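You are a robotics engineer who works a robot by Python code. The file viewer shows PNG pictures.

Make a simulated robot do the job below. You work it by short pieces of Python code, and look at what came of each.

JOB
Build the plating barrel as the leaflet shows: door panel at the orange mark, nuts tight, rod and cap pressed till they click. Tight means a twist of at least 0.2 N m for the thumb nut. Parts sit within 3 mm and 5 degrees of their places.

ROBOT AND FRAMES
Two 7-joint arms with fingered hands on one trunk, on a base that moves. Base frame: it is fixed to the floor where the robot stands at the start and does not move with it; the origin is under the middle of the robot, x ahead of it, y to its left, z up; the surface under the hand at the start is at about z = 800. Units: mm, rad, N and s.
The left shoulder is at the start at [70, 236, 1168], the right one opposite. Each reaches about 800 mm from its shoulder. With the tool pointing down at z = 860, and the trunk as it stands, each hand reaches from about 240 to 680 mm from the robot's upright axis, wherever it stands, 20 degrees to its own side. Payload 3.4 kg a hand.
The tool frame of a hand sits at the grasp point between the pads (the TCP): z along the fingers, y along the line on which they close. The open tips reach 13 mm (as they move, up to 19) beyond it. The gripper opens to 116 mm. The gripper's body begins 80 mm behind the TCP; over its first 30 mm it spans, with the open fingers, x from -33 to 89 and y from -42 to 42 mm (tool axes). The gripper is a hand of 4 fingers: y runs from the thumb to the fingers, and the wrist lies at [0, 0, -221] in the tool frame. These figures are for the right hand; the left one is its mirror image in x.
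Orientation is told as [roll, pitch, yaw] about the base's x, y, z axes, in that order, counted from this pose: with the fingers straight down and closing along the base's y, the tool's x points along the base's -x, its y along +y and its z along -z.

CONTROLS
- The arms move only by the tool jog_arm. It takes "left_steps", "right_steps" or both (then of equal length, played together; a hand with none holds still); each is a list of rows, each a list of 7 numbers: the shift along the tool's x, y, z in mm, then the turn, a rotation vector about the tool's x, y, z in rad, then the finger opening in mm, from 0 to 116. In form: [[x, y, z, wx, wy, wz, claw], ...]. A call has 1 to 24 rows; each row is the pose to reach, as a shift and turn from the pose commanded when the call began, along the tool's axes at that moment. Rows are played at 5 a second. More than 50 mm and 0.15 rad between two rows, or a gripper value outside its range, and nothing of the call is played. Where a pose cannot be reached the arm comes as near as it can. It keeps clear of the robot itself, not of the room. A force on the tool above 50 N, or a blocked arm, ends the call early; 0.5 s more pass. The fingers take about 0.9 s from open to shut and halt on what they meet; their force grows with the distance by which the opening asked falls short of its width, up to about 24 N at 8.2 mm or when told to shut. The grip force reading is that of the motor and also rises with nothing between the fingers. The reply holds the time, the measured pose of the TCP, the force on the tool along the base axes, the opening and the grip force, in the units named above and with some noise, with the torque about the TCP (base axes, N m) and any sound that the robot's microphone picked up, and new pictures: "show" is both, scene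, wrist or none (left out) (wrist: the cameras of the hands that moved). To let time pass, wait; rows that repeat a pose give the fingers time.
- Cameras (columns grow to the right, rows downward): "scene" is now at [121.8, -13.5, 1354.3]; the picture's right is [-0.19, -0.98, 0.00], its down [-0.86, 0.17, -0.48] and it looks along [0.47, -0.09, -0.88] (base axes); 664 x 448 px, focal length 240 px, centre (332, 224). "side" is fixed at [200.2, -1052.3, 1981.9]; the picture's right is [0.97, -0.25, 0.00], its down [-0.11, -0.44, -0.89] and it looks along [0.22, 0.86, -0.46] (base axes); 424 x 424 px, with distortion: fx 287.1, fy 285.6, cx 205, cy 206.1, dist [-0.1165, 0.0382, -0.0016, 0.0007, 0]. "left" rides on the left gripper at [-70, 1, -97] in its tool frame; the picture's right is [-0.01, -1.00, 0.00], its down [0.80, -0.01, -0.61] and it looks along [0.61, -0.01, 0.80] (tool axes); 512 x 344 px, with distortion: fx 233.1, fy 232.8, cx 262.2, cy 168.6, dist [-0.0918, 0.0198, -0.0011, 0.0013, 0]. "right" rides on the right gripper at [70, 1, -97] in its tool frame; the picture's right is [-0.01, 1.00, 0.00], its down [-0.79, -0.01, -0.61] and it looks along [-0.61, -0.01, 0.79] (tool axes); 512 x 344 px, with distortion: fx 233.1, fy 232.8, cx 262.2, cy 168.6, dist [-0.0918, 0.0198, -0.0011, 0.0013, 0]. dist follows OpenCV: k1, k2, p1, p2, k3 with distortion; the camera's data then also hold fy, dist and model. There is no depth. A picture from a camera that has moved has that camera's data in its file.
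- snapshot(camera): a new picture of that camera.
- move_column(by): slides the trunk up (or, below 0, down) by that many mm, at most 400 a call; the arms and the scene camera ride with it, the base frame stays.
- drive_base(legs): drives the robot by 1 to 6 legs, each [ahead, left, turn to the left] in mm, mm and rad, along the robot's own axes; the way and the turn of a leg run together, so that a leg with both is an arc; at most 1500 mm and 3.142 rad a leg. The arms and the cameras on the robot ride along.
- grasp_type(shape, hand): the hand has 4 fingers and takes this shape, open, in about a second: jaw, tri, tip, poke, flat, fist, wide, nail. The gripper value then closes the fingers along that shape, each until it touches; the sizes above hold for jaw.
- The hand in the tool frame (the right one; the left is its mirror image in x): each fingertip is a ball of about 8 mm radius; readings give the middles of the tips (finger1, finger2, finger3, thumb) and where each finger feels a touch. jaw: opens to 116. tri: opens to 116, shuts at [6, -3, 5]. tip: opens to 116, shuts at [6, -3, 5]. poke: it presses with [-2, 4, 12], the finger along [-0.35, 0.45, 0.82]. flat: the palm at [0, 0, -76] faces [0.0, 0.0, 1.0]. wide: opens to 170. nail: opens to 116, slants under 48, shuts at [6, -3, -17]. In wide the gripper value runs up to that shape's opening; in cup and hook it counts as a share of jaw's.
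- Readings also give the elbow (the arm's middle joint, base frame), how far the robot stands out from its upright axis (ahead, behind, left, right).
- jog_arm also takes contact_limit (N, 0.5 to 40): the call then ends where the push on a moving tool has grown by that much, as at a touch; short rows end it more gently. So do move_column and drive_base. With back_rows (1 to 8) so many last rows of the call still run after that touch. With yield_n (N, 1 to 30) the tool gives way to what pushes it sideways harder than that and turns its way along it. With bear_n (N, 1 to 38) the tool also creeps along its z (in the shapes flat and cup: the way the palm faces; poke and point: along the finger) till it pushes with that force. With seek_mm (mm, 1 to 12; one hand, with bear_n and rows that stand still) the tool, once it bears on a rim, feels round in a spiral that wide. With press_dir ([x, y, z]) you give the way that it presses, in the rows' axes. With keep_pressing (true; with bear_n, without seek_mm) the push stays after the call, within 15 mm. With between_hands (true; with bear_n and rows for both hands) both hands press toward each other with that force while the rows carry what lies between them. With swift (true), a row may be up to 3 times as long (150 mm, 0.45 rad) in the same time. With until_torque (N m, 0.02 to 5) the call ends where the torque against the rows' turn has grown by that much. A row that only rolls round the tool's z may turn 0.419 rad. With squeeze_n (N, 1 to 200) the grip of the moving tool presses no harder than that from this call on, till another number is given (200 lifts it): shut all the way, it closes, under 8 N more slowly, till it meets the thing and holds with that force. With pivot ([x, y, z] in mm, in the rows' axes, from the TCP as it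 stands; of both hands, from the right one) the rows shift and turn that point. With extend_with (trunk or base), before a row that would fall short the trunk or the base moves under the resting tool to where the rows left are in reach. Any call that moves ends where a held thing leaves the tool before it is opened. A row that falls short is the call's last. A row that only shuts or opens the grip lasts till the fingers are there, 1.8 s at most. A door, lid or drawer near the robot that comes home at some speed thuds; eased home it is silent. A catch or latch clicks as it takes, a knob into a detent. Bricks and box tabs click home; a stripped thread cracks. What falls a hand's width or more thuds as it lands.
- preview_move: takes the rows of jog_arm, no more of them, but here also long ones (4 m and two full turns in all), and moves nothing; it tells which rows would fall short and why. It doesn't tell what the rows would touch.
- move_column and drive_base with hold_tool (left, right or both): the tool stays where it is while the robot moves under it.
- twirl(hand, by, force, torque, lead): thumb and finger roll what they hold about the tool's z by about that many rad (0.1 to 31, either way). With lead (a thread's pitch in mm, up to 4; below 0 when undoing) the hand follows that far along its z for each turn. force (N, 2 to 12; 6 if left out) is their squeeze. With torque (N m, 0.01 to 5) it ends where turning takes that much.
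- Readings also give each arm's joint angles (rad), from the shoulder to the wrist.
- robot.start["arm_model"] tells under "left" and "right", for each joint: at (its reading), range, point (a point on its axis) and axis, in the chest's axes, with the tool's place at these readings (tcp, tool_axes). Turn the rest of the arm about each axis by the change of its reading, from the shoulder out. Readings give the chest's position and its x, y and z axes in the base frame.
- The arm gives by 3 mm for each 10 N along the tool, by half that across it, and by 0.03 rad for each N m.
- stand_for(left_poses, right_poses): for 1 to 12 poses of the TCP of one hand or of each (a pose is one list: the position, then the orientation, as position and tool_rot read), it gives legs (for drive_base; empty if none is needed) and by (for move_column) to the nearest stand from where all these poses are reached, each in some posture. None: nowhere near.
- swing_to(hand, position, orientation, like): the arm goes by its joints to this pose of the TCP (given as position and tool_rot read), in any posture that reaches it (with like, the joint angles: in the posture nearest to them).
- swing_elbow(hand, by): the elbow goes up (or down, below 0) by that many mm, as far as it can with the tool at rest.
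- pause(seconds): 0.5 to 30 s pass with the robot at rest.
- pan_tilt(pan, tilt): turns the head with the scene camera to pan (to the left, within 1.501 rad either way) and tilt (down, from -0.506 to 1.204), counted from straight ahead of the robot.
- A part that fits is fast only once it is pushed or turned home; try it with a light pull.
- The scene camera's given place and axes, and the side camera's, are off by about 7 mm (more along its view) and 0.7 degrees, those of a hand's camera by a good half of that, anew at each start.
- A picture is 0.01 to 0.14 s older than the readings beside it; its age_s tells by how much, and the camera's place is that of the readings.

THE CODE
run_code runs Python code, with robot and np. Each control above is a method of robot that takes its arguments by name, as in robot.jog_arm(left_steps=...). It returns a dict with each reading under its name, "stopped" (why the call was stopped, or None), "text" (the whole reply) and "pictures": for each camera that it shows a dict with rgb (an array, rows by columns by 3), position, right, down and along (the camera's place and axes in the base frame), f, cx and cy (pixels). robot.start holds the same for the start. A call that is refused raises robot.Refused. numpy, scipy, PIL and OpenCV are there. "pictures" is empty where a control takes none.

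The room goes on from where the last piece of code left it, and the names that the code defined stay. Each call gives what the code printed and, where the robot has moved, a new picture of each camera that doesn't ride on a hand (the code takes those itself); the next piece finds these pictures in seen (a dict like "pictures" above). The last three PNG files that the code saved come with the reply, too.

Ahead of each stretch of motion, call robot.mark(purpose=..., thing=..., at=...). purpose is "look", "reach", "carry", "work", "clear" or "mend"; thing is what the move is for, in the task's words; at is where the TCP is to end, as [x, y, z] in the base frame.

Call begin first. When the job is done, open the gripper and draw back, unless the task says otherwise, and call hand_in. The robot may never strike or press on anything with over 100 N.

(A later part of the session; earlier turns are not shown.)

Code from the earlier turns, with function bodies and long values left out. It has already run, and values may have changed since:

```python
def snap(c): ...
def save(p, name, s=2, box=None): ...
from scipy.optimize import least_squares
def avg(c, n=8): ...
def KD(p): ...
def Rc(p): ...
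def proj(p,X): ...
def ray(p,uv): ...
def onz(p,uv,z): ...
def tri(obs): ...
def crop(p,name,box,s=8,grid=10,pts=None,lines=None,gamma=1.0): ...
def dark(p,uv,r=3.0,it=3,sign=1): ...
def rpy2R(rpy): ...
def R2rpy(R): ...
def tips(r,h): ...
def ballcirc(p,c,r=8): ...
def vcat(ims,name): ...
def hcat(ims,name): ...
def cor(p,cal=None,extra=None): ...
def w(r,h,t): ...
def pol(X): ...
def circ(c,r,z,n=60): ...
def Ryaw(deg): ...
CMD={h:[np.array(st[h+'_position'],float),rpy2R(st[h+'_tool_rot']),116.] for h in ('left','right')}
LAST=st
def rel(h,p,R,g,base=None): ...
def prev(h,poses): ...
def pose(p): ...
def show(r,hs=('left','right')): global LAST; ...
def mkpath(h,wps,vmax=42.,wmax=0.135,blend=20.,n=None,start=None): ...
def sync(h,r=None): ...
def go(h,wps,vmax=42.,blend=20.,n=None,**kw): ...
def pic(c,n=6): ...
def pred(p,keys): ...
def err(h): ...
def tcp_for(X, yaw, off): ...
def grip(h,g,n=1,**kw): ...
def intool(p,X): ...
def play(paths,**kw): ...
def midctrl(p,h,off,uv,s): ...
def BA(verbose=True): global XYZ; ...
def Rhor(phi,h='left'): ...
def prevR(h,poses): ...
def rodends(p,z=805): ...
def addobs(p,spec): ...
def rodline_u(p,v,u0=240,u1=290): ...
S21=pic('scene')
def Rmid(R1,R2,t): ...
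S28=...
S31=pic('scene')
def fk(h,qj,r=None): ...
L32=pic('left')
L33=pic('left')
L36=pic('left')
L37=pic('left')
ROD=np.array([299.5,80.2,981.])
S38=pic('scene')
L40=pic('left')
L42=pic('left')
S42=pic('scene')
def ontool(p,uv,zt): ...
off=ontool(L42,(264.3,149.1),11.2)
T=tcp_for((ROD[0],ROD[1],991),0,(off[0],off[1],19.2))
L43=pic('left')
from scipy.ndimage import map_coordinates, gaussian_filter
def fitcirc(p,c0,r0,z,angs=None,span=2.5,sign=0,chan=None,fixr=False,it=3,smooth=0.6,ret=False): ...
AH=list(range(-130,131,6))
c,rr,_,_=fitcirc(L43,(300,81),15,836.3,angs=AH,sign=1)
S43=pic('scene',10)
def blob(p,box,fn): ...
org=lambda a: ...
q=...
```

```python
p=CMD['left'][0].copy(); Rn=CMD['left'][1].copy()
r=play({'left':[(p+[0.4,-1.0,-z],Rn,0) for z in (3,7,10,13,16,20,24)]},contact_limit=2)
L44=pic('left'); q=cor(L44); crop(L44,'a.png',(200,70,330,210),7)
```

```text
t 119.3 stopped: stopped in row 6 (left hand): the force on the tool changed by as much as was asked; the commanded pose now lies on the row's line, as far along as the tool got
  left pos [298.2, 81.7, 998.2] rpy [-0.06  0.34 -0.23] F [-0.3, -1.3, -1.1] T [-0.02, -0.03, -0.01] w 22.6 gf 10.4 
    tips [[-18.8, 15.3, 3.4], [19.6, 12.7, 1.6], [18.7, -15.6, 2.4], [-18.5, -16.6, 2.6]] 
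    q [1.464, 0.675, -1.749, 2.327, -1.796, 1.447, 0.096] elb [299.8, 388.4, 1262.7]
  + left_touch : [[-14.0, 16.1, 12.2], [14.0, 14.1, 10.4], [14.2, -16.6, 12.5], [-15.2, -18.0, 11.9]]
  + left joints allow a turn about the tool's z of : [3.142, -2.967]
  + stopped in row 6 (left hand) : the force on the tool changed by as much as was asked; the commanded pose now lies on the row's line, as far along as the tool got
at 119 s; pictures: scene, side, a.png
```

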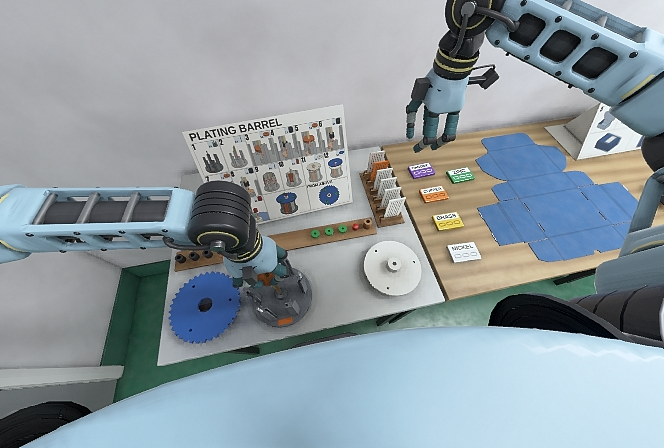

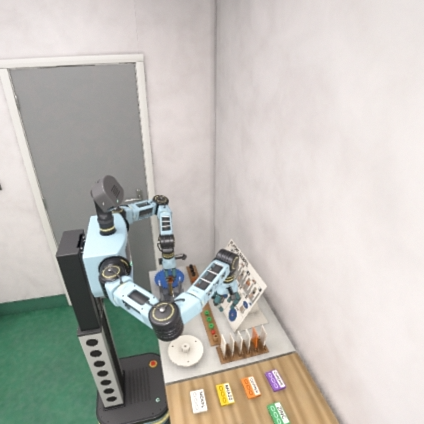

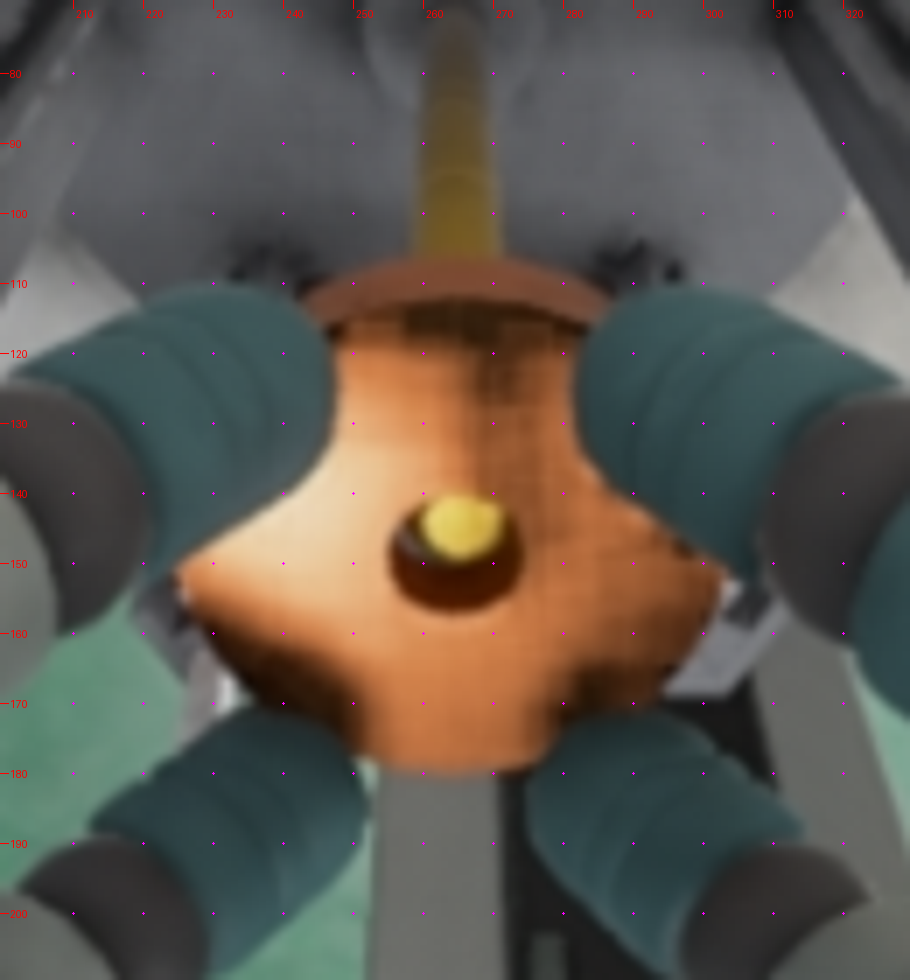

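```python
p=CMD['left'][0].copy(); Rn=CMD['left'][1].copy()
r=play({'left':[(p+[0,-0.9,-z],Rn,0) for z in (1,4,8,13,18)]},contact_limit=4)
L45=pic('left'); q=cor(L45); crop(L45,'a.png',(200,70,330,210),7)
```

```text
t 120.8 stopped: None
  left pos [298.6, 82.0, 981.0] rpy [-0.63  0.29 -0.23] F [-1.2, -0.8, -0.6] T [-0.02, 0.01, 0.02] w 22.6 gf 10.2 
    tips [[-18.8, 15.3, 3.4], [19.6, 12.7, 1.6], [18.7, -15.6, 2.4], [-18.5, -16.6, 2.6]] 
    q [1.431, 0.674, -1.782, 2.309, -1.855, 1.415, 0.093] elb [297.4, 386.5, 1253.1]
  + left_touch : [[-14.2, 15.8, 12.0], [14.0, 13.9, 10.9], [13.4, -16.2, 12.3], [-15.3, -18.4, 12.3]]
  + left joints allow a turn about the tool's z of : [3.142, -2.967]
at 121 s; pictures: scene, side, a.png
```

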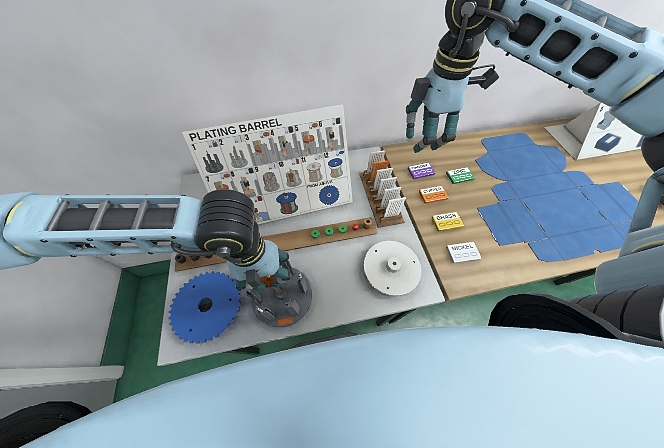

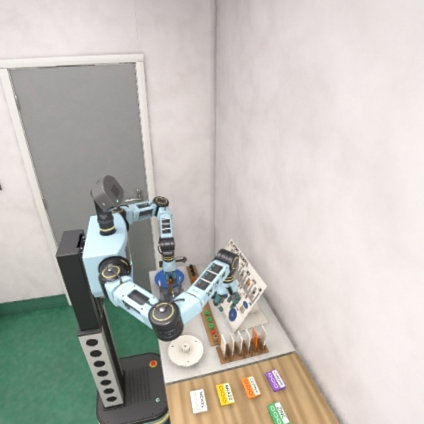

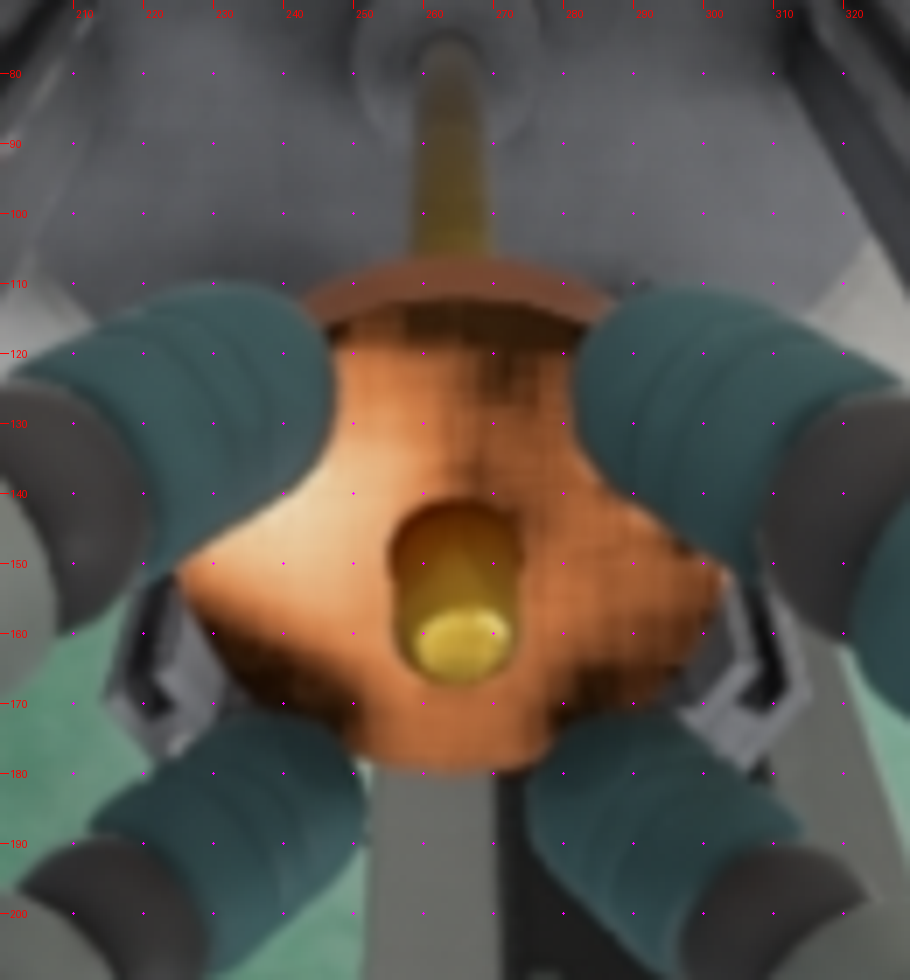

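```python
p=CMD['left'][0].copy(); Rn=CMD['left'][1].copy()
dz=912-LAST['left_position'][2]
r=play({'left':[(p+[-0.5,-0.5,dz*f],Rn,0) for f in (.1,.25,.4,.55,.7,.85,1)]},contact_limit=5)
L46=pic('left'); save(L46,'a.png',2.5)
```

```text
t 124.0 stopped: None
  left pos [297.6, 80.3, 910.2] rpy [-0.63  0.17 -0.11] F [0.1, 0.3, -0.6] T [0.0, 0.02, -0.01] w 22.6 gf 10.2 
    tips [[-18.8, 15.3, 3.4], [19.6, 12.7, 1.6], [18.7, -15.6, 2.4], [-18.5, -16.6, 2.6]] 
    q [1.302, 0.632, -1.894, 2.196, -2.042, 1.314, 0.084] elb [293.2, 377.1, 1225.0]
  + left_touch : [[-13.8, 15.3, 11.6], [13.8, 13.9, 11.5], [14.1, -15.6, 11.5], [-14.6, -18.0, 12.5]]
  + left joints allow a turn about the tool's z of : [3.316, -3.665]
at 124 s; pictures: scene, side, a.png
```

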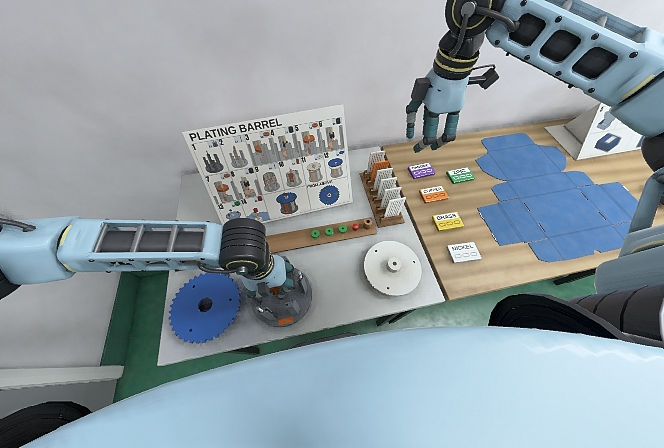

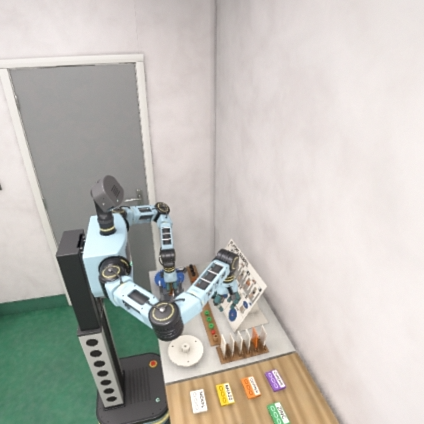

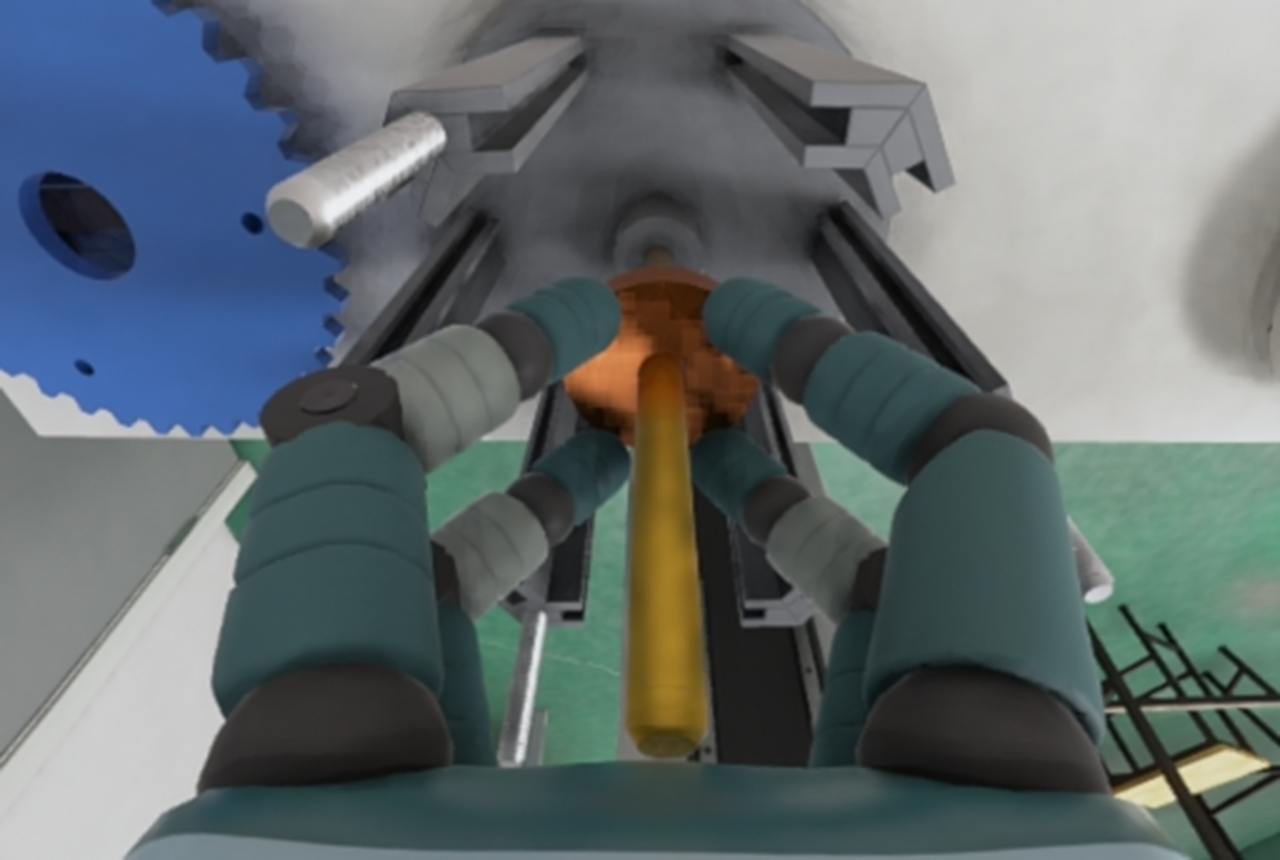

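```python
q=cor(L46)
pp={'o1':(812,83),'o2':(922,85),'o3':(955,180),'o4':(935,192),'g1':(812,106),'g2':(851,106),'g3':(847,144),'g4':(804,144),'i1':(804,167),'i2':(860,168),'i3':(885,220),'A1':(505,89),'A2':(505,112),'A3':(470,114),'A4':(472,152),'A5':(514,150),'A6':(514,172),'B1':(585,602),'B2':(585,623),'D1':(744,603),'D2':(744,626)}
for k,(x,y) in pp.items():
    X=onz(q,(x/2.5-.3,y/2.5-.3),925.5)[0]; print(k,X[:2],X[:2]-[298.5,80.3])
robot.mark(purpose='clear',thing='first disc',at=[298,80,1010])
p=CMD['left'][0].copy(); Rn=CMD['left'][1].copy()
r=play({'left':[(p,Rn,14),(p,Rn,24),(p+[0,0,3],Rn,26),(p+[0,0,15],Rn,26)]})
robot.mark(purpose='reach',thing='first spacer',at=[460,371,829])
T=tcp_for((460,352.2,850),-90,(-19,0,5))
r=go('left',[((298,81,1008),0,26),((360,190,1008),-35,30),(T+[-10,-15,70],-85,34),(T,-90,34)],vmax=42,blend=18)
L47=pic('left'); S47=pic('scene'); q=cor(L47)
crop(L47,'a.png',(200,50,330,190),7,lines=[proj(q,circ(XYZ['sp1'],11,829.5)),proj(q,circ(XYZ['sp1'],5.5,829.5)),proj(q,circ(XYZ['sp1'],11,808))]); crop(S47,'b.png',(235,250,325,335),9)
```

```text
o1 [358.79  61.47] [ 60.29 -18.83]
o2 [359.1   46.94] [ 60.6  -33.36]
o3 [347.16  38.95] [ 48.66 -41.35]
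o4 [345.37  41.42] [ 46.87 -38.88]
g1 [356.05  61.05] [ 57.55 -19.25]
g2 [356.21  55.86] [ 57.71 -24.44]
g3 [351.43  55.51] [ 52.93 -24.79]
g4 [351.26  61.42] [ 52.76 -18.88]
i1 [348.23  60.97] [ 49.73 -19.33]
i2 [348.31  53.07] [ 49.81 -27.23]
i3 [341.08  47.83] [ 42.58 -32.47]
A1 [357.79 101.08] [59.29 20.78]
A2 [355.02 101.43] [56.52 21.13]
A3 [354.85 106.13] [56.35 25.83]
A4 [350.02 106.62] [51.52 26.32]
A5 [350.2 100.8] [51.7 20.5]
A6 [347.28 101.16] [48.78 20.86]
B1 [248.75  97.68] [-49.75  17.38]
B2 [239.81  98.31] [-58.69  18.01]
D1 [248.3   59.19] [-50.2  -21.11]
D2 [238.4   58.12] [-60.1  -22.18]
t 125.3 stopped: None
  left pos [298.4, 79.7, 925.4] rpy [-0.63  0.17 -0.11] F [-0.5, 1.1, 0.9] T [0.0, 0.0, 0.03] w 26.6 gf 0.1 
    tips [[-19.2, 20.5, 4.0], [19.0, 21.5, 5.2], [18.7, -21.0, 4.3], [-18.9, -20.7, 5.2]] 
    q [1.325, 0.639, -1.871, 2.222, -2.011, 1.339, 0.089] elb [298.3, 375.5, 1228.4]
  + left joints allow a turn about the tool's z of : [3.142, -3.491]
t 130.0 stopped: None
  left pos [461.7, 369.3, 853.1] rpy [ -0.17  -0.34 -90.07] F [-0.3, -0.4, -0.1] T [-0.01, 0.02, 0.03] w 33.5 gf 0.1 
    tips [[-19.0, 24.9, 4.0], [19.0, 25.7, 5.0], [18.7, -24.8, 4.2], [-18.8, -24.5, 5.7]] 
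    q [1.279, 1.063, -1.868, 1.482, -1.674, 1.007, -2.674] elb [218.3, 462.1, 1239.7]
  + left joints allow a turn about the tool's z of : [0.349, -5.585]
  cmd [460.  371.2 855. ] [  0.   0. -90.] err [ 1.7 -1.9 -1.9] [-0.34  0.17 -0.07]
at 130 s; pictures: scene, side, a.png, b.png
```

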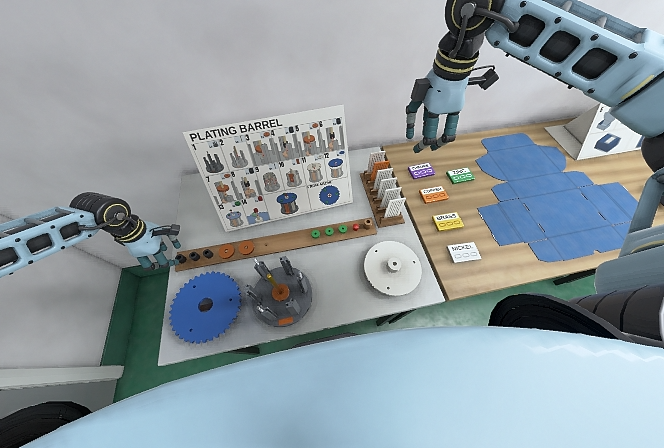

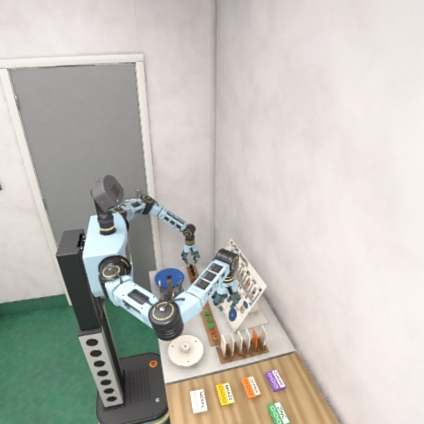

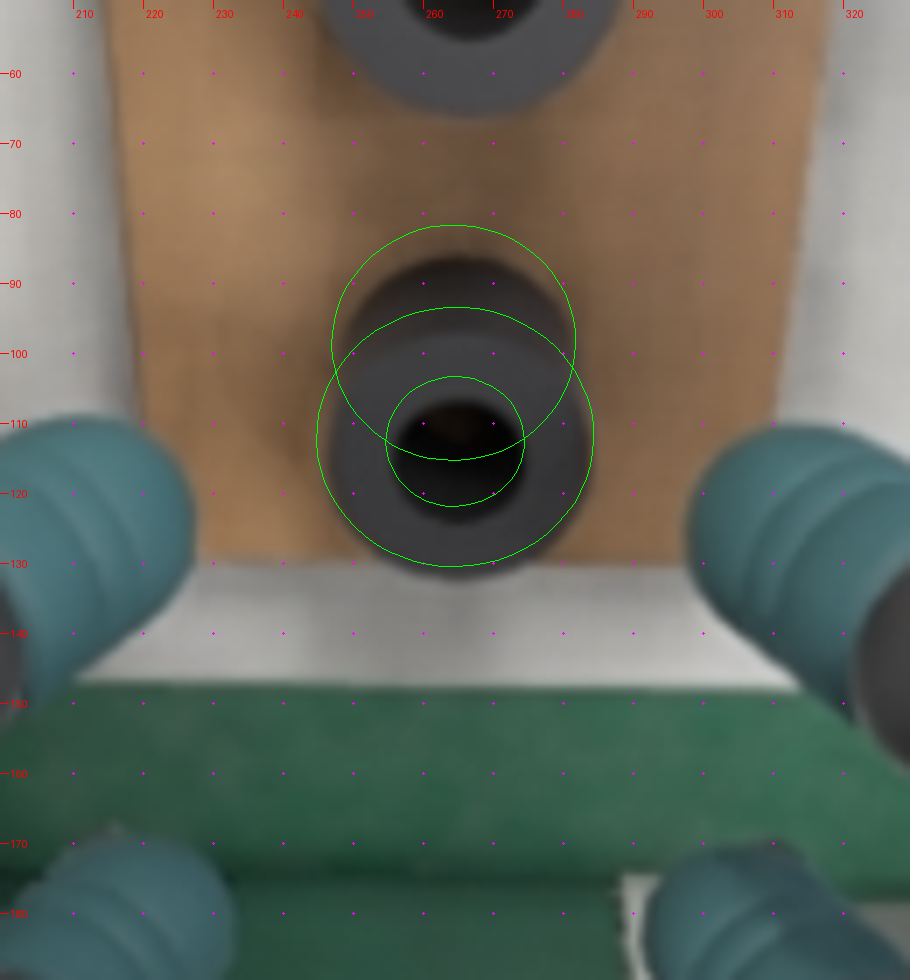

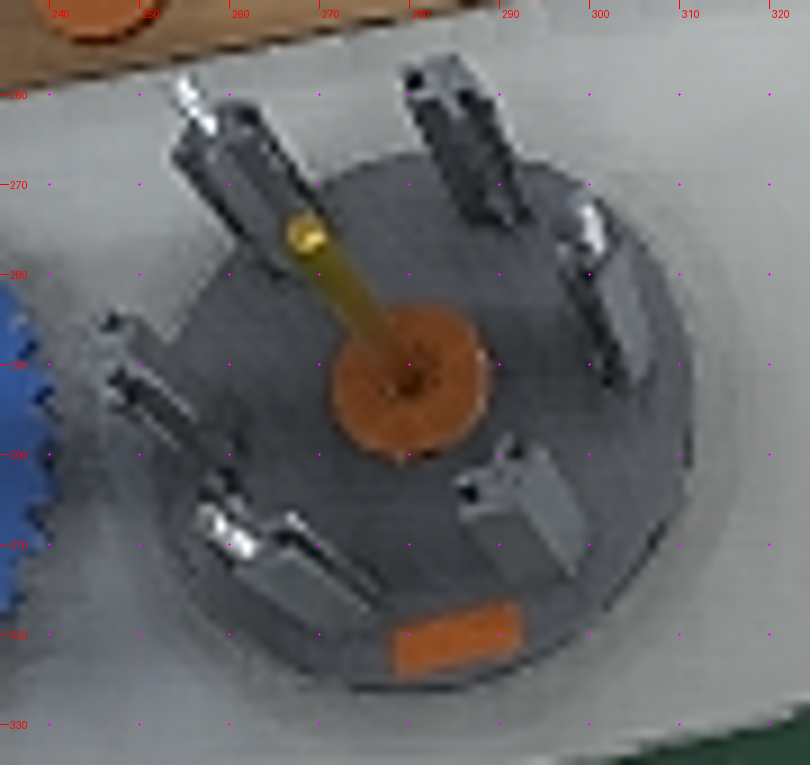

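```python
import inspect
print(CMD['left'][0],CMD['left'][2])
L48=pic('left',4)
print(L48.keys())
print(L48['st'].keys())
print(XYZ.keys())
from PIL import Image
Image.fromarray(np.clip(L48['rgb'],0,255).astype('uint8')).resize((1024,688),Image.LANCZOS).save('L48.png')
```

```text
[460.  371.2 855. ] 34.0
dict_keys(['position', 'right', 'down', 'along', 'f', 'cx', 'cy', 'fy', 'dist', 'model', 'age_s', 'rgb', 'cam', 'st'])
dict_keys(['stopped', 'text', 'time', 'left_position', 'left_tool_rot', 'left_ft_force', 'left_wrist_torque', 'left_gripper_width', 'left_grasp_force', 'left_shape', 'left_fingertips', 'left_joint angles', 'left_elbow', 'right_position', 'right_tool_rot', 'right_ft_force', 'right_wrist_torque', 'right_gripper_width', 'right_grasp_force', 'right_shape', 'right_fingertips', 'right_joint angles', 'right_elbow', "left joints allow a turn about the tool's z of", 'trunk travel left (down, up)', 'robot x, y, heading', 'stands out', 'chest position', 'chest axes', 'head pan, tilt', 'pictures'])
dict_keys(['sp1', 'sp2', 'sp3', 'd1', 'd2', 'd3', 'n1', 'n2', 'n3', 'rod', 'hub', 'g1', 'g2', 'g3', 'w1', 'w2', 'wc', 'stA', 'stB', 'stC', 'trayR1', 'trayL1', 'trayL2', 'p1a', 'p1b', 'p2a', 'p3a', 'p4a', 'p5a', 'p5b', 'p6a', 'p6b', 'trayR2', 'p2b', 'p3b', 'p4b', 'hold', 'w3'])
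at 130 s; pictures: L48.png
```

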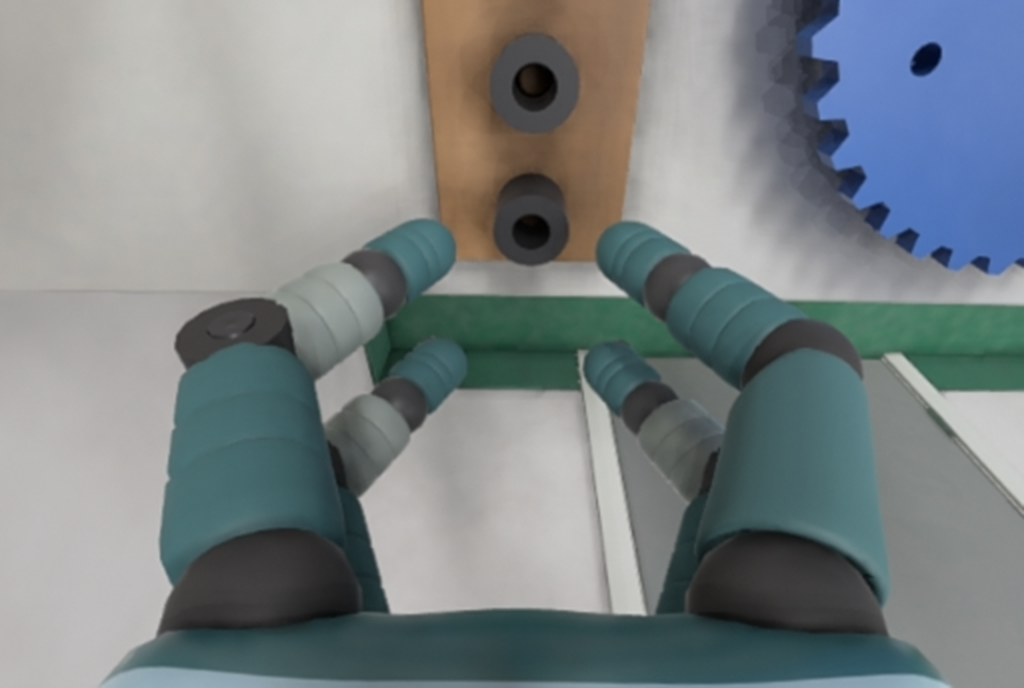

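```python
q=cor(L48)
for nm,uv in [('sp1',(265.3,115.3)),('sp2',(267.3,42.7))]:
    X=onz(q,uv,829.5); print(nm,X.round(1),intool(L48,X).round(1))
c=onz(q,(265.3,115.3),829.5)
try:
    r=fitcirc(q,c[:2],5.4,829.5,span=1.5,sign=1); print(r)
    r=fitcirc(q,c[:2],10.7,829.5,angs=np.radians(np.arange(-10,190,8)),span=1.5,sign=1); print(r)
except Exception as e: print('err',e)
print(L48['st']['left_fingertips'],L48['st']['left_position'],L48['st']['left_tool_rot'])
crop(L48,'a.png',(200,70,330,150),s=8,grid=10,gamma=0.7)
```

```text
sp1 [[459.4 353.7 829.5]] [[-15.5  -2.2  23.7]]
sp2 [[459.3 316.5 829.5]] [[-52.7  -2.3  23.9]]
err operands could not be broadcast together with shapes (1,3) (41,2) 
[[-19.0, 24.9, 4.0], [19.0, 25.7, 5.0], [18.7, -24.8, 4.2], [-18.8, -24.5, 5.7]] [461.7, 369.3, 853.1] [-0.003, -0.006, -1.572]
at 130 s; pictures: a.png
```

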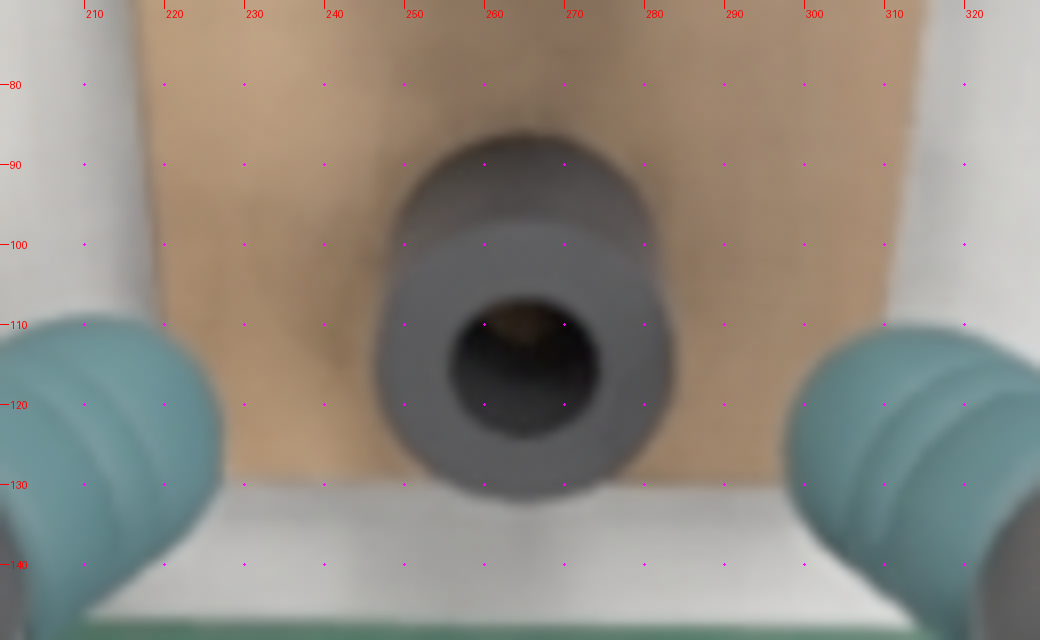

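```python
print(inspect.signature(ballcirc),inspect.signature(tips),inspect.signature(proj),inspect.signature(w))
st=L48['st']
Rm=rpy2R(st['left_tool_rot']); pm=np.array(st['left_position'])
lines=[]
for t in st['left_fingertips']:
    X=pm+Rm@np.array(t)
    lines.append(ballcirc(q,X,8.0))
lines.append(proj(q,circ((459.4,353.7),10.7,829.5)))
lines.append(proj(q,circ((459.4,353.7),10.7,808)))
lines.append(proj(q,circ((459.4,353.7),5.3,829.5)))
crop(L48,'a.png',(180,70,350,210),s=6,grid=10,gamma=0.7,lines=lines)
```

```text
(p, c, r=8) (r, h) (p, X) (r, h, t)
at 130 s; pictures: a.png
```

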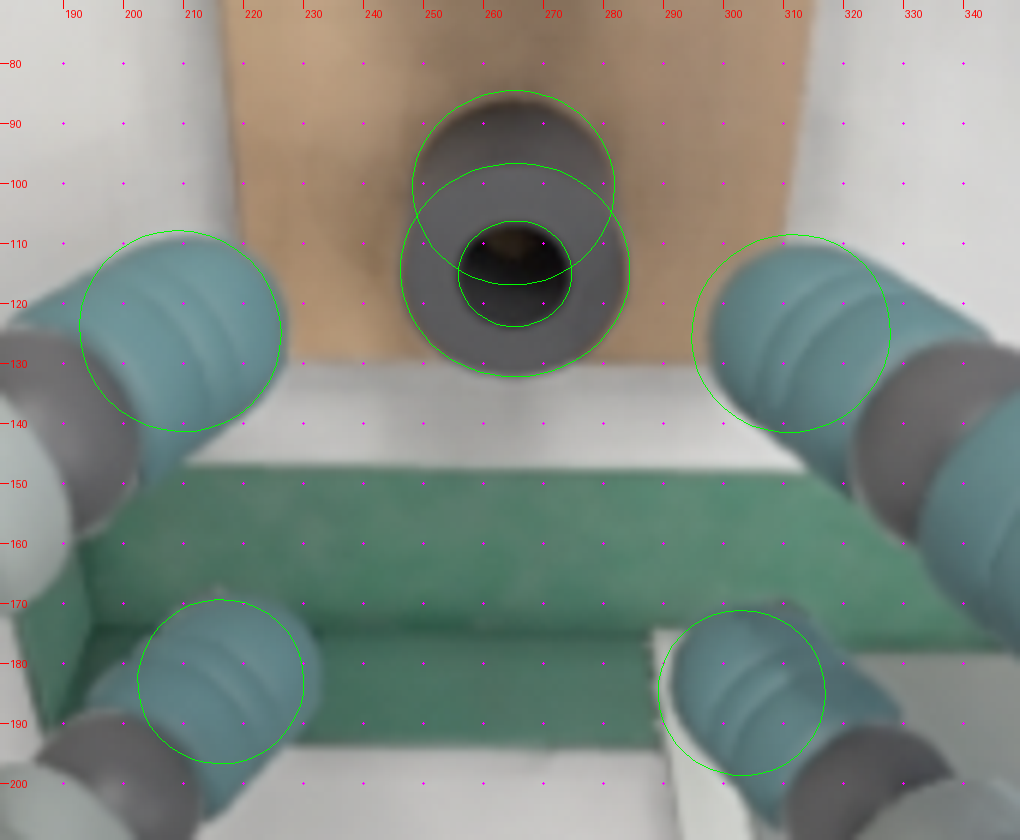

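```python
robot.mark(purpose='reach',thing='first spacer',at=[460,373,828])
r=go('left',[((459.6,373.6,843),None,34),((459.6,373.6,828.5),None,33)],vmax=12,blend=8)
show(r,('left',))
L49=pic('left',4); q=cor(L49)
st=L49['st']; print(st['left_position'],st['left_fingertips'])
def tiplines(p,h,dy=-1.0):
    st=p['st']; q=cor(p)
    Rm=rpy2R(st[h+'_tool_rot']); pm=np.array(st[h+'_position'])
    return [ballcirc(q,pm+Rm@(np.array(t)+[0,dy,0]),8.0) for t in st[h+'_fingertips']]
crop(L49,'a.png',(180,70,350,210),s=6,grid=10,gamma=0.7,lines=tiplines(L49,'left'))
```

```text
t 131.1 stopped: None
  left pos [459.6, 372.1, 827.5] rpy [ -0.17  -0.34 -90.07] F [0.4, 0.5, -0.5] T [-0.01, 0.01, 0.03] w 33.5 gf 0.1 
    tips [[-19.0, 24.9, 4.0], [19.0, 25.7, 5.0], [18.7, -24.8, 4.2], [-18.8, -24.5, 5.7]] 
    q [1.222, 1.018, -1.873, 1.405, -1.667, 0.949, -2.697] elb [222.4, 456.8, 1227.4]
  cmd [459.6 373.6 828.5] [  0.   0. -90.] err [ 0.  -1.5 -1. ] [-0.34  0.17 -0.07]
t 131.1 stopped: None
  left pos [459.6, 372.1, 827.5] rpy [ -0.17  -0.34 -90.07] F [0.4, 0.5, -0.5] T [-0.01, 0.01, 0.03] w 33.5 gf 0.1 
    tips [[-19.0, 24.9, 4.0], [19.0, 25.7, 5.0], [18.7, -24.8, 4.2], [-18.8, -24.5, 5.7]] 
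    q [1.222, 1.018, -1.873, 1.405, -1.667, 0.949, -2.697] elb [222.4, 456.8, 1227.4]
[459.6, 372.1, 827.5] [[-19.0, 24.9, 4.0], [19.0, 25.7, 5.0], [18.7, -24.8, 4.2], [-18.8, -24.5, 5.7]]
at 131 s; pictures: scene, side, a.png
```

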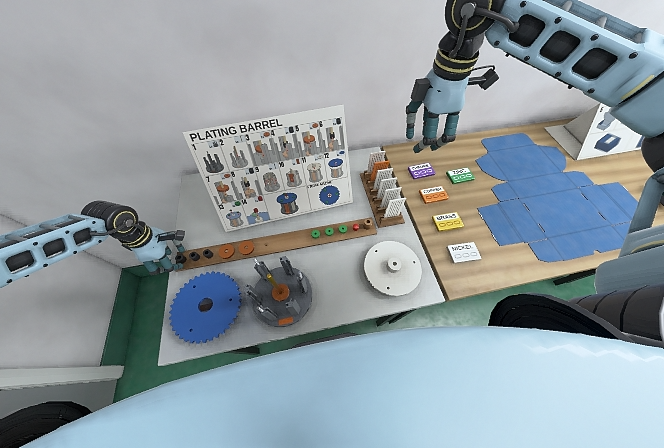

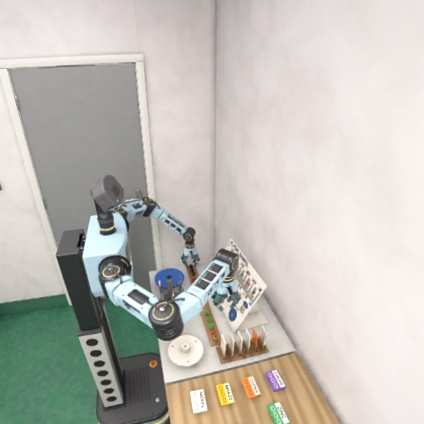

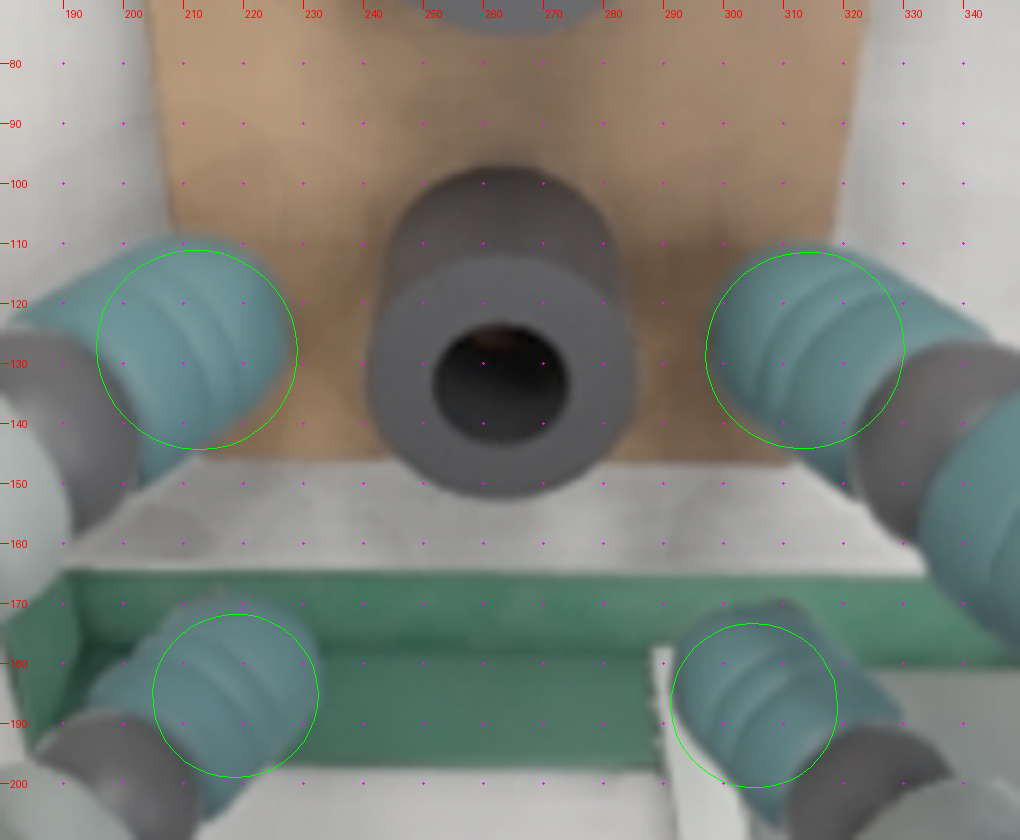

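```python
def toolpose(p):
    h=p['cam']; s=-1 if h=='left' else 1
    st=robot.start
    # nominal camera axes in the tool frame
    if h=='left': A=np.array([[-0.01,-1.0,0.0],[0.80,-0.01,-0.61],[0.61,-0.01,0.80]])
    else: A=np.array([[-0.01,1.0,0.0],[-0.79,-0.01,-0.61],[-0.61,-0.01,0.79]])
    A=CAMT[h][1] if 'CAMT' in globals() else A
    off=CAMT[h][0] if 'CAMT' in globals() else np.array([70*s,1,-97.])
    B=np.array([p['right'],p['down'],p['along']],float)
    U,S,Vt=np.linalg.svd(B.T@A); R=U@Vt
    return np.array(p['position'])-R@off,R
for p in (L47,L48,L49):
    P_,R_=toolpose(p); print(P_.round(2),np.degrees(R2rpy(R_)).round(2),p['st']['left_position'],p['position'])
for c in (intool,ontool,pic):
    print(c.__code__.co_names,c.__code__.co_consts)
s=robot.snapshot(camera='left'); print(s.keys()); print(s['text'][:600])
```

```text
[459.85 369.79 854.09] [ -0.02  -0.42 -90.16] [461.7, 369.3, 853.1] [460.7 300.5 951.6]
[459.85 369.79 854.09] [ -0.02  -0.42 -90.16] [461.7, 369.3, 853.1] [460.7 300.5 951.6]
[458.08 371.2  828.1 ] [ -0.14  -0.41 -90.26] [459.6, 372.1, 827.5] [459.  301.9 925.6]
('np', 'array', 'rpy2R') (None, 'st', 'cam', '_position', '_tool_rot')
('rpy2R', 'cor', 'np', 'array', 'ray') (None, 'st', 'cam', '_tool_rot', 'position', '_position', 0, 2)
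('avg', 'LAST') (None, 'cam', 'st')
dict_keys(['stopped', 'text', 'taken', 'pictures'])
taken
at 131 s; pictures: none, as the robot has not moved
```

```python
def mk_tcam(p,shift=(0,0,0)):
    h=p['cam']; st=p['st']; q=cor(p)
    Rm=rpy2R(st[h+'_tool_rot']); pm=np.array(st[h+'_position'])
    t={k:v for k,v in q.items() if k not in('rgb','st')}
    t['position']=Rm.T@(np.array(q['position'])-pm)+np.array(shift)
    for k in('right','down','along'): t[k]=Rm.T@np.array(q[k])
    return t
TC={'left':mk_tcam(L48,(-0.3,1.0,0))}
print({k:np.round(TC['left'][k],3) for k in('position','right','down','along')})
def tl(h,st,r=7.7): return [ballcirc(TC[h],np.array(t),r) for t in st[h+'_fingertips']]
for z in(-2.7,-1.7,-0.7):
    X=onz(TC['left'],(262.9,133.3),z)[0]
    a=onz(TC['left'],(240.4,133),z)[0]; b=onz(TC['left'],(285.7,133),z)[0]
    print(z,X.round(2),np.linalg.norm(a-b).round(2))
for z in(23.7,24.7,25.7):
    X=onz(TC['left'],(265.3,115.3),z)[0]
    a=onz(TC['left'],(246.4,115),z)[0]; b=onz(TC['left'],(283.8,115),z)[0]
    print(z,X.round(2),np.linalg.norm(a-b).round(2))
X=onz(TC['left'],(262.9,133.3),-1.7)[0]
crop(L49,'a.png',(180,70,350,210),s=6,grid=10,gamma=0.7,lines=tl('left',L49['st'])+[proj(TC['left'],circ(X[:2],10.5,z)) for z in(-1.7,19.8)])
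```

```text
{'position': array([-70.41,   0.71, -97.83]), 'right': array([-0.01, -1.  ,  0.01]), 'down': array([ 0.8 , -0.01, -0.6 ]), 'along': array([ 0.6 , -0.01,  0.8 ])}
-2.7 [-18.71   0.13  -2.7 ] 20.84
-1.7 [-18.16   0.12  -1.7 ] 21.06
-0.7 [-17.62   0.12  -0.7 ] 21.28
23.7 [-15.78  -1.18  23.7 ] 20.92
24.7 [-15.33  -1.19  24.7 ] 21.09
25.7 [-14.88  -1.21  25.7 ] 21.26
at 131 s; pictures: a.png
```

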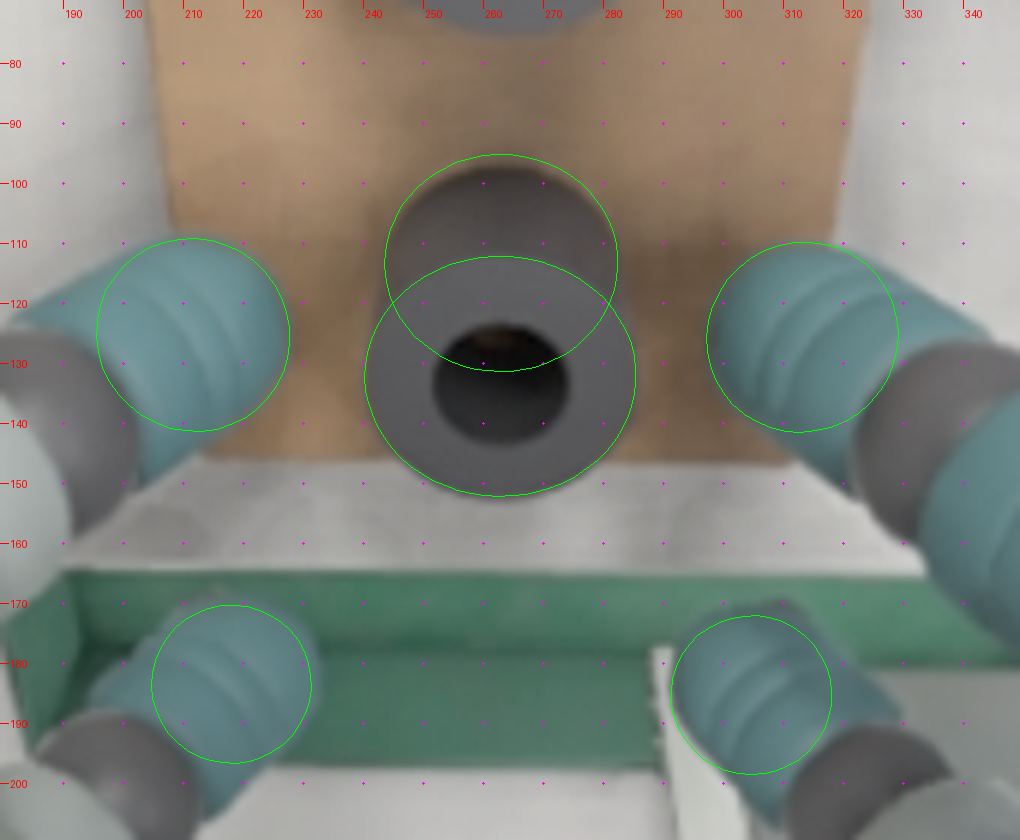

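```python
p0,R0,_=CMD['left']
pp=p0+np.array([0,1.0,0])
r=play({'left':[(pp,R0,30),(pp,R0,26),(pp,R0,0),(pp,R0,0)]},squeeze_n=7)
show(r,('left',))
print(r['text'][:1500])
L50=pic('left',4)
crop(L50,'a.png',(180,70,350,210),s=6,grid=10,gamma=0.7,lines=tl('left',L50['st']))
```

```text
t 133.0 stopped: None
  left pos [460.7, 373.7, 826.8] rpy [ -0.17  -0.23 -90.07] F [0.2, -0.7, 0.0] T [-0.01, 0.04, 0.02] w 12.8 gf 6.7 
    tips [[-18.6, 17.6, 4.0], [18.9, 6.3, 3.9], [19.9, -6.7, 4.2], [-18.7, -16.4, 4.2]] 
    q [1.22, 1.019, -1.871, 1.4, -1.665, 0.948, -2.704] elb [225.8, 454.5, 1228.8]
  + left_mean force : [0.07, 0.05, 0.19]
  + left_touch : [[-17.6, 10.5, 3.9], None, None, [-17.6, -10.9, 3.9]]
  + right_mean force : [-0.11, 0.27, 0.02]
t 133.0 stopped: None
  left pos [460.7, 373.7, 826.8] rpy [ -0.17  -0.23 -90.07] F [0.2, -0.7, 0.0] T [-0.01, 0.04, 0.02] w 12.8 gf 6.7 
    tips [[-18.6, 17.6, 4.0], [18.9, 6.3, 3.9], [19.9, -6.7, 4.2], [-18.7, -16.4, 4.2]] 
    q [1.22, 1.019, -1.871, 1.4, -1.665, 0.948, -2.704] elb [225.8, 454.5, 1228.8]
  + left_mean force : [0.07, 0.05, 0.19]
  + left_touch : [[-17.6, 10.5, 3.9], None, None, [-17.6, -10.9, 3.9]]
  + right_mean force : [-0.11, 0.27, 0.02]
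time: 133.0
left_position: [460.7, 373.7, 826.8]
left_tool_rot: [-0.003, -0.004, -1.572]
left_ft_force: [0.2, -0.7, 0.0]
left_mean force: [0.07, 0.05, 0.19]
left_wrist_torque: [-0.01, 0.04, 0.02]
left_gripper_width: 12.8
left_grasp_force: 6.7
left_shape: jaw
left_fingertips: [[-18.6, 17.6, 4.0], [18.9, 6.3, 3.9], [19.9, -6.7, 4.2], [-18.7, -16.4, 4.2]]
left_touch: [[-17.6, 10.5, 3.9], -, -, [-17.6, -10.9, 3.9]]
left_joint angles: [1.22, 1.019, -1.871, 1.4, -1.665, 0.948, -2.704]
left_elbow: [225.8, 454.5, 1228.8]
right_position: [473.3, -283.5, 1130.1]
right_tool_rot: [0.002, 0.0, 1.569]
right_ft_force: [0.0, -0.3, 0.5]
right_mean force: [-0.11, 0.27, 0.02]
right_wrist_torque: [-0.02, -0.03, -0.03]
right_gripper_width: 26.8
right_grasp_force: 0.0
right_shape: jaw
right_fingertips: [[19.4, 20.3, 5.5], [-19.2, 20.5, 5.7], [-19.1, -20.2, 4.3], [19.1, -21.1, 3.8]]
right_joint angles: [1.646, 1.068, -1.482, 1.785, -1.503, 1.712, 0.724]
right_elbow: [225.9, -462.5, 1308.1]
left joints allow a turn about the tool's z of: [0.175, -5.585]
trunk travel left (down, up): [-799.0, 141.0]
robot x, y, heading: [-1.8, -0.5, -0.001]
stands out: [532.0, 263.0, 521.0, 528.0]
chest position: [2.7, 0.5, 1292.3]
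chest axes: [[1.0, 0.0, -0.0027], [0.0, 1.0, -0.0002], [0.0027, 0.0002, 1.0]]
head pan, tilt: [-0.192, 1.072]
at 133 s; pictures: scene, side, a.png
```

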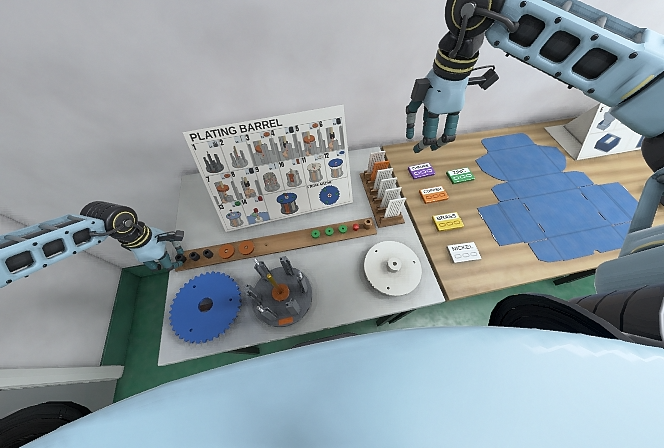

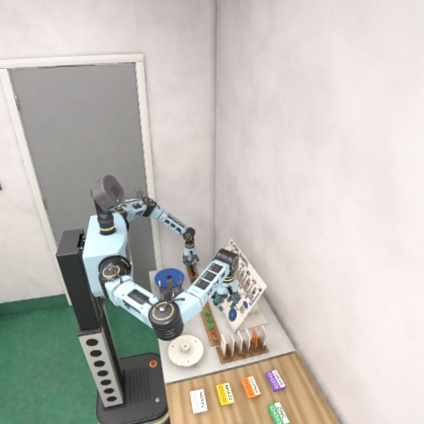

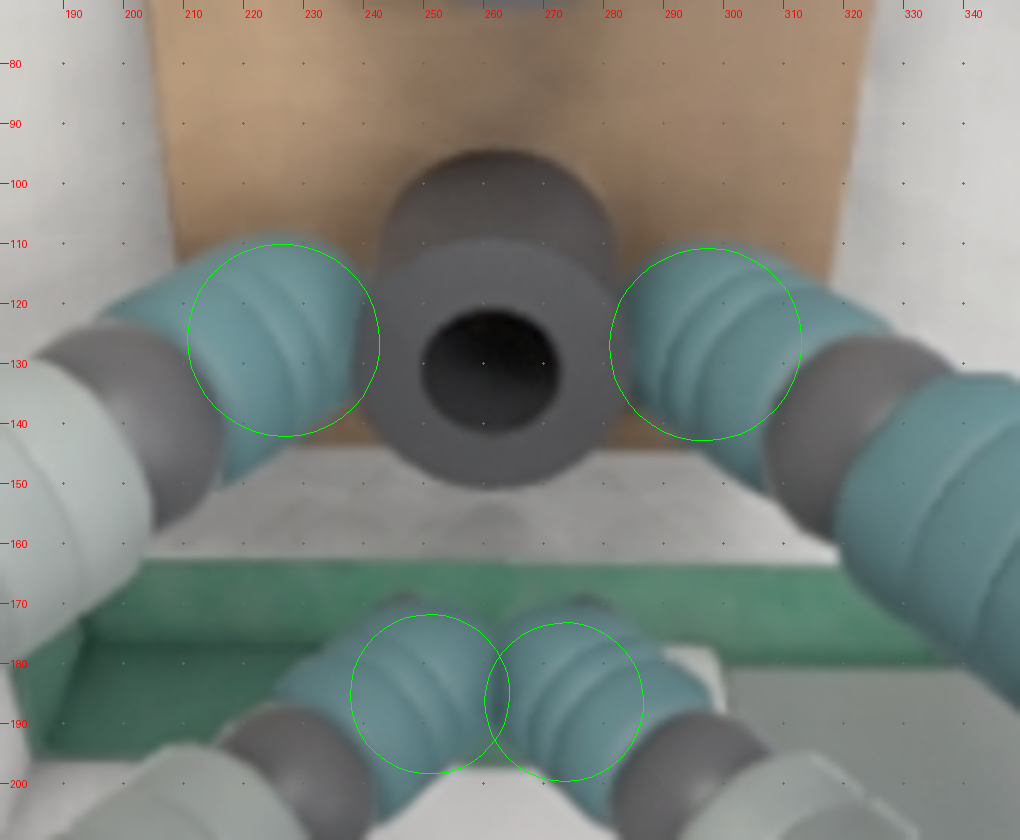

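```python
RODC=np.array([299.0,80.2])
T=tcp_for((299,80.2,1012),-30,(-18.8,0,0)); print(T)
print(prevR('left',[((460,374,900),-90),((380,230,1012),-60),(T,-30),((T[0],T[1],922),-30)]))
robot.mark(purpose='carry',thing='first spacer',at=[round(T[0]),round(T[1]),922])
p0,R0,_=CMD['left']
r=play({'left':[(p0+[0,0,dz],R0,0) for dz in(3,9,17,27,38)]})
show(r,('left',))
L51=pic('left',4)
crop(L51,'a.png',(180,70,350,210),s=6,grid=10,gamma=0.7,lines=tl('left',L51['st']))
```

```text
[ 282.72   89.6  1012.  ]
every row is in reach
left fingertips at the last pose, as now bent (base frame): [[308.0, 95.0, 918.0], [270.0, 104.0, 918.0], [264.0, 94.0, 918.0], [292.0, 66.0, 918.0]]
t 134.6 stopped: None
  left pos [459.8, 374.2, 864.0] rpy [ -0.11  -0.23 -90.07] F [0.6, 0.0, -0.1] T [0.01, 0.0, 0.01] w 12.7 gf 7.2 
    tips [[-18.6, 17.6, 4.0], [19.3, 6.1, 3.1], [19.9, -6.7, 4.2], [-18.7, -16.4, 4.2]] 
    q [1.339, 1.093, -1.906, 1.518, -1.656, 1.021, -2.676] elb [215.2, 466.2, 1248.5]
  + left_touch : [[-17.9, 10.8, 4.0], None, None, [-18.1, -10.9, 4.7]]
t 134.6 stopped: None
  left pos [459.8, 374.2, 864.0] rpy [ -0.11  -0.23 -90.07] F [0.6, 0.0, -0.1] T [0.01, 0.0, 0.01] w 12.7 gf 7.2 
    tips [[-18.6, 17.6, 4.0], [19.3, 6.1, 3.1], [19.9, -6.7, 4.2], [-18.7, -16.4, 4.2]] 
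    q [1.339, 1.093, -1.906, 1.518, -1.656, 1.021, -2.676] elb [215.2, 466.2, 1248.5]
  + left_touch : [[-17.9, 10.8, 4.0], None, None, [-18.1, -10.9, 4.7]]
at 135 s; pictures: scene, side, a.png
```

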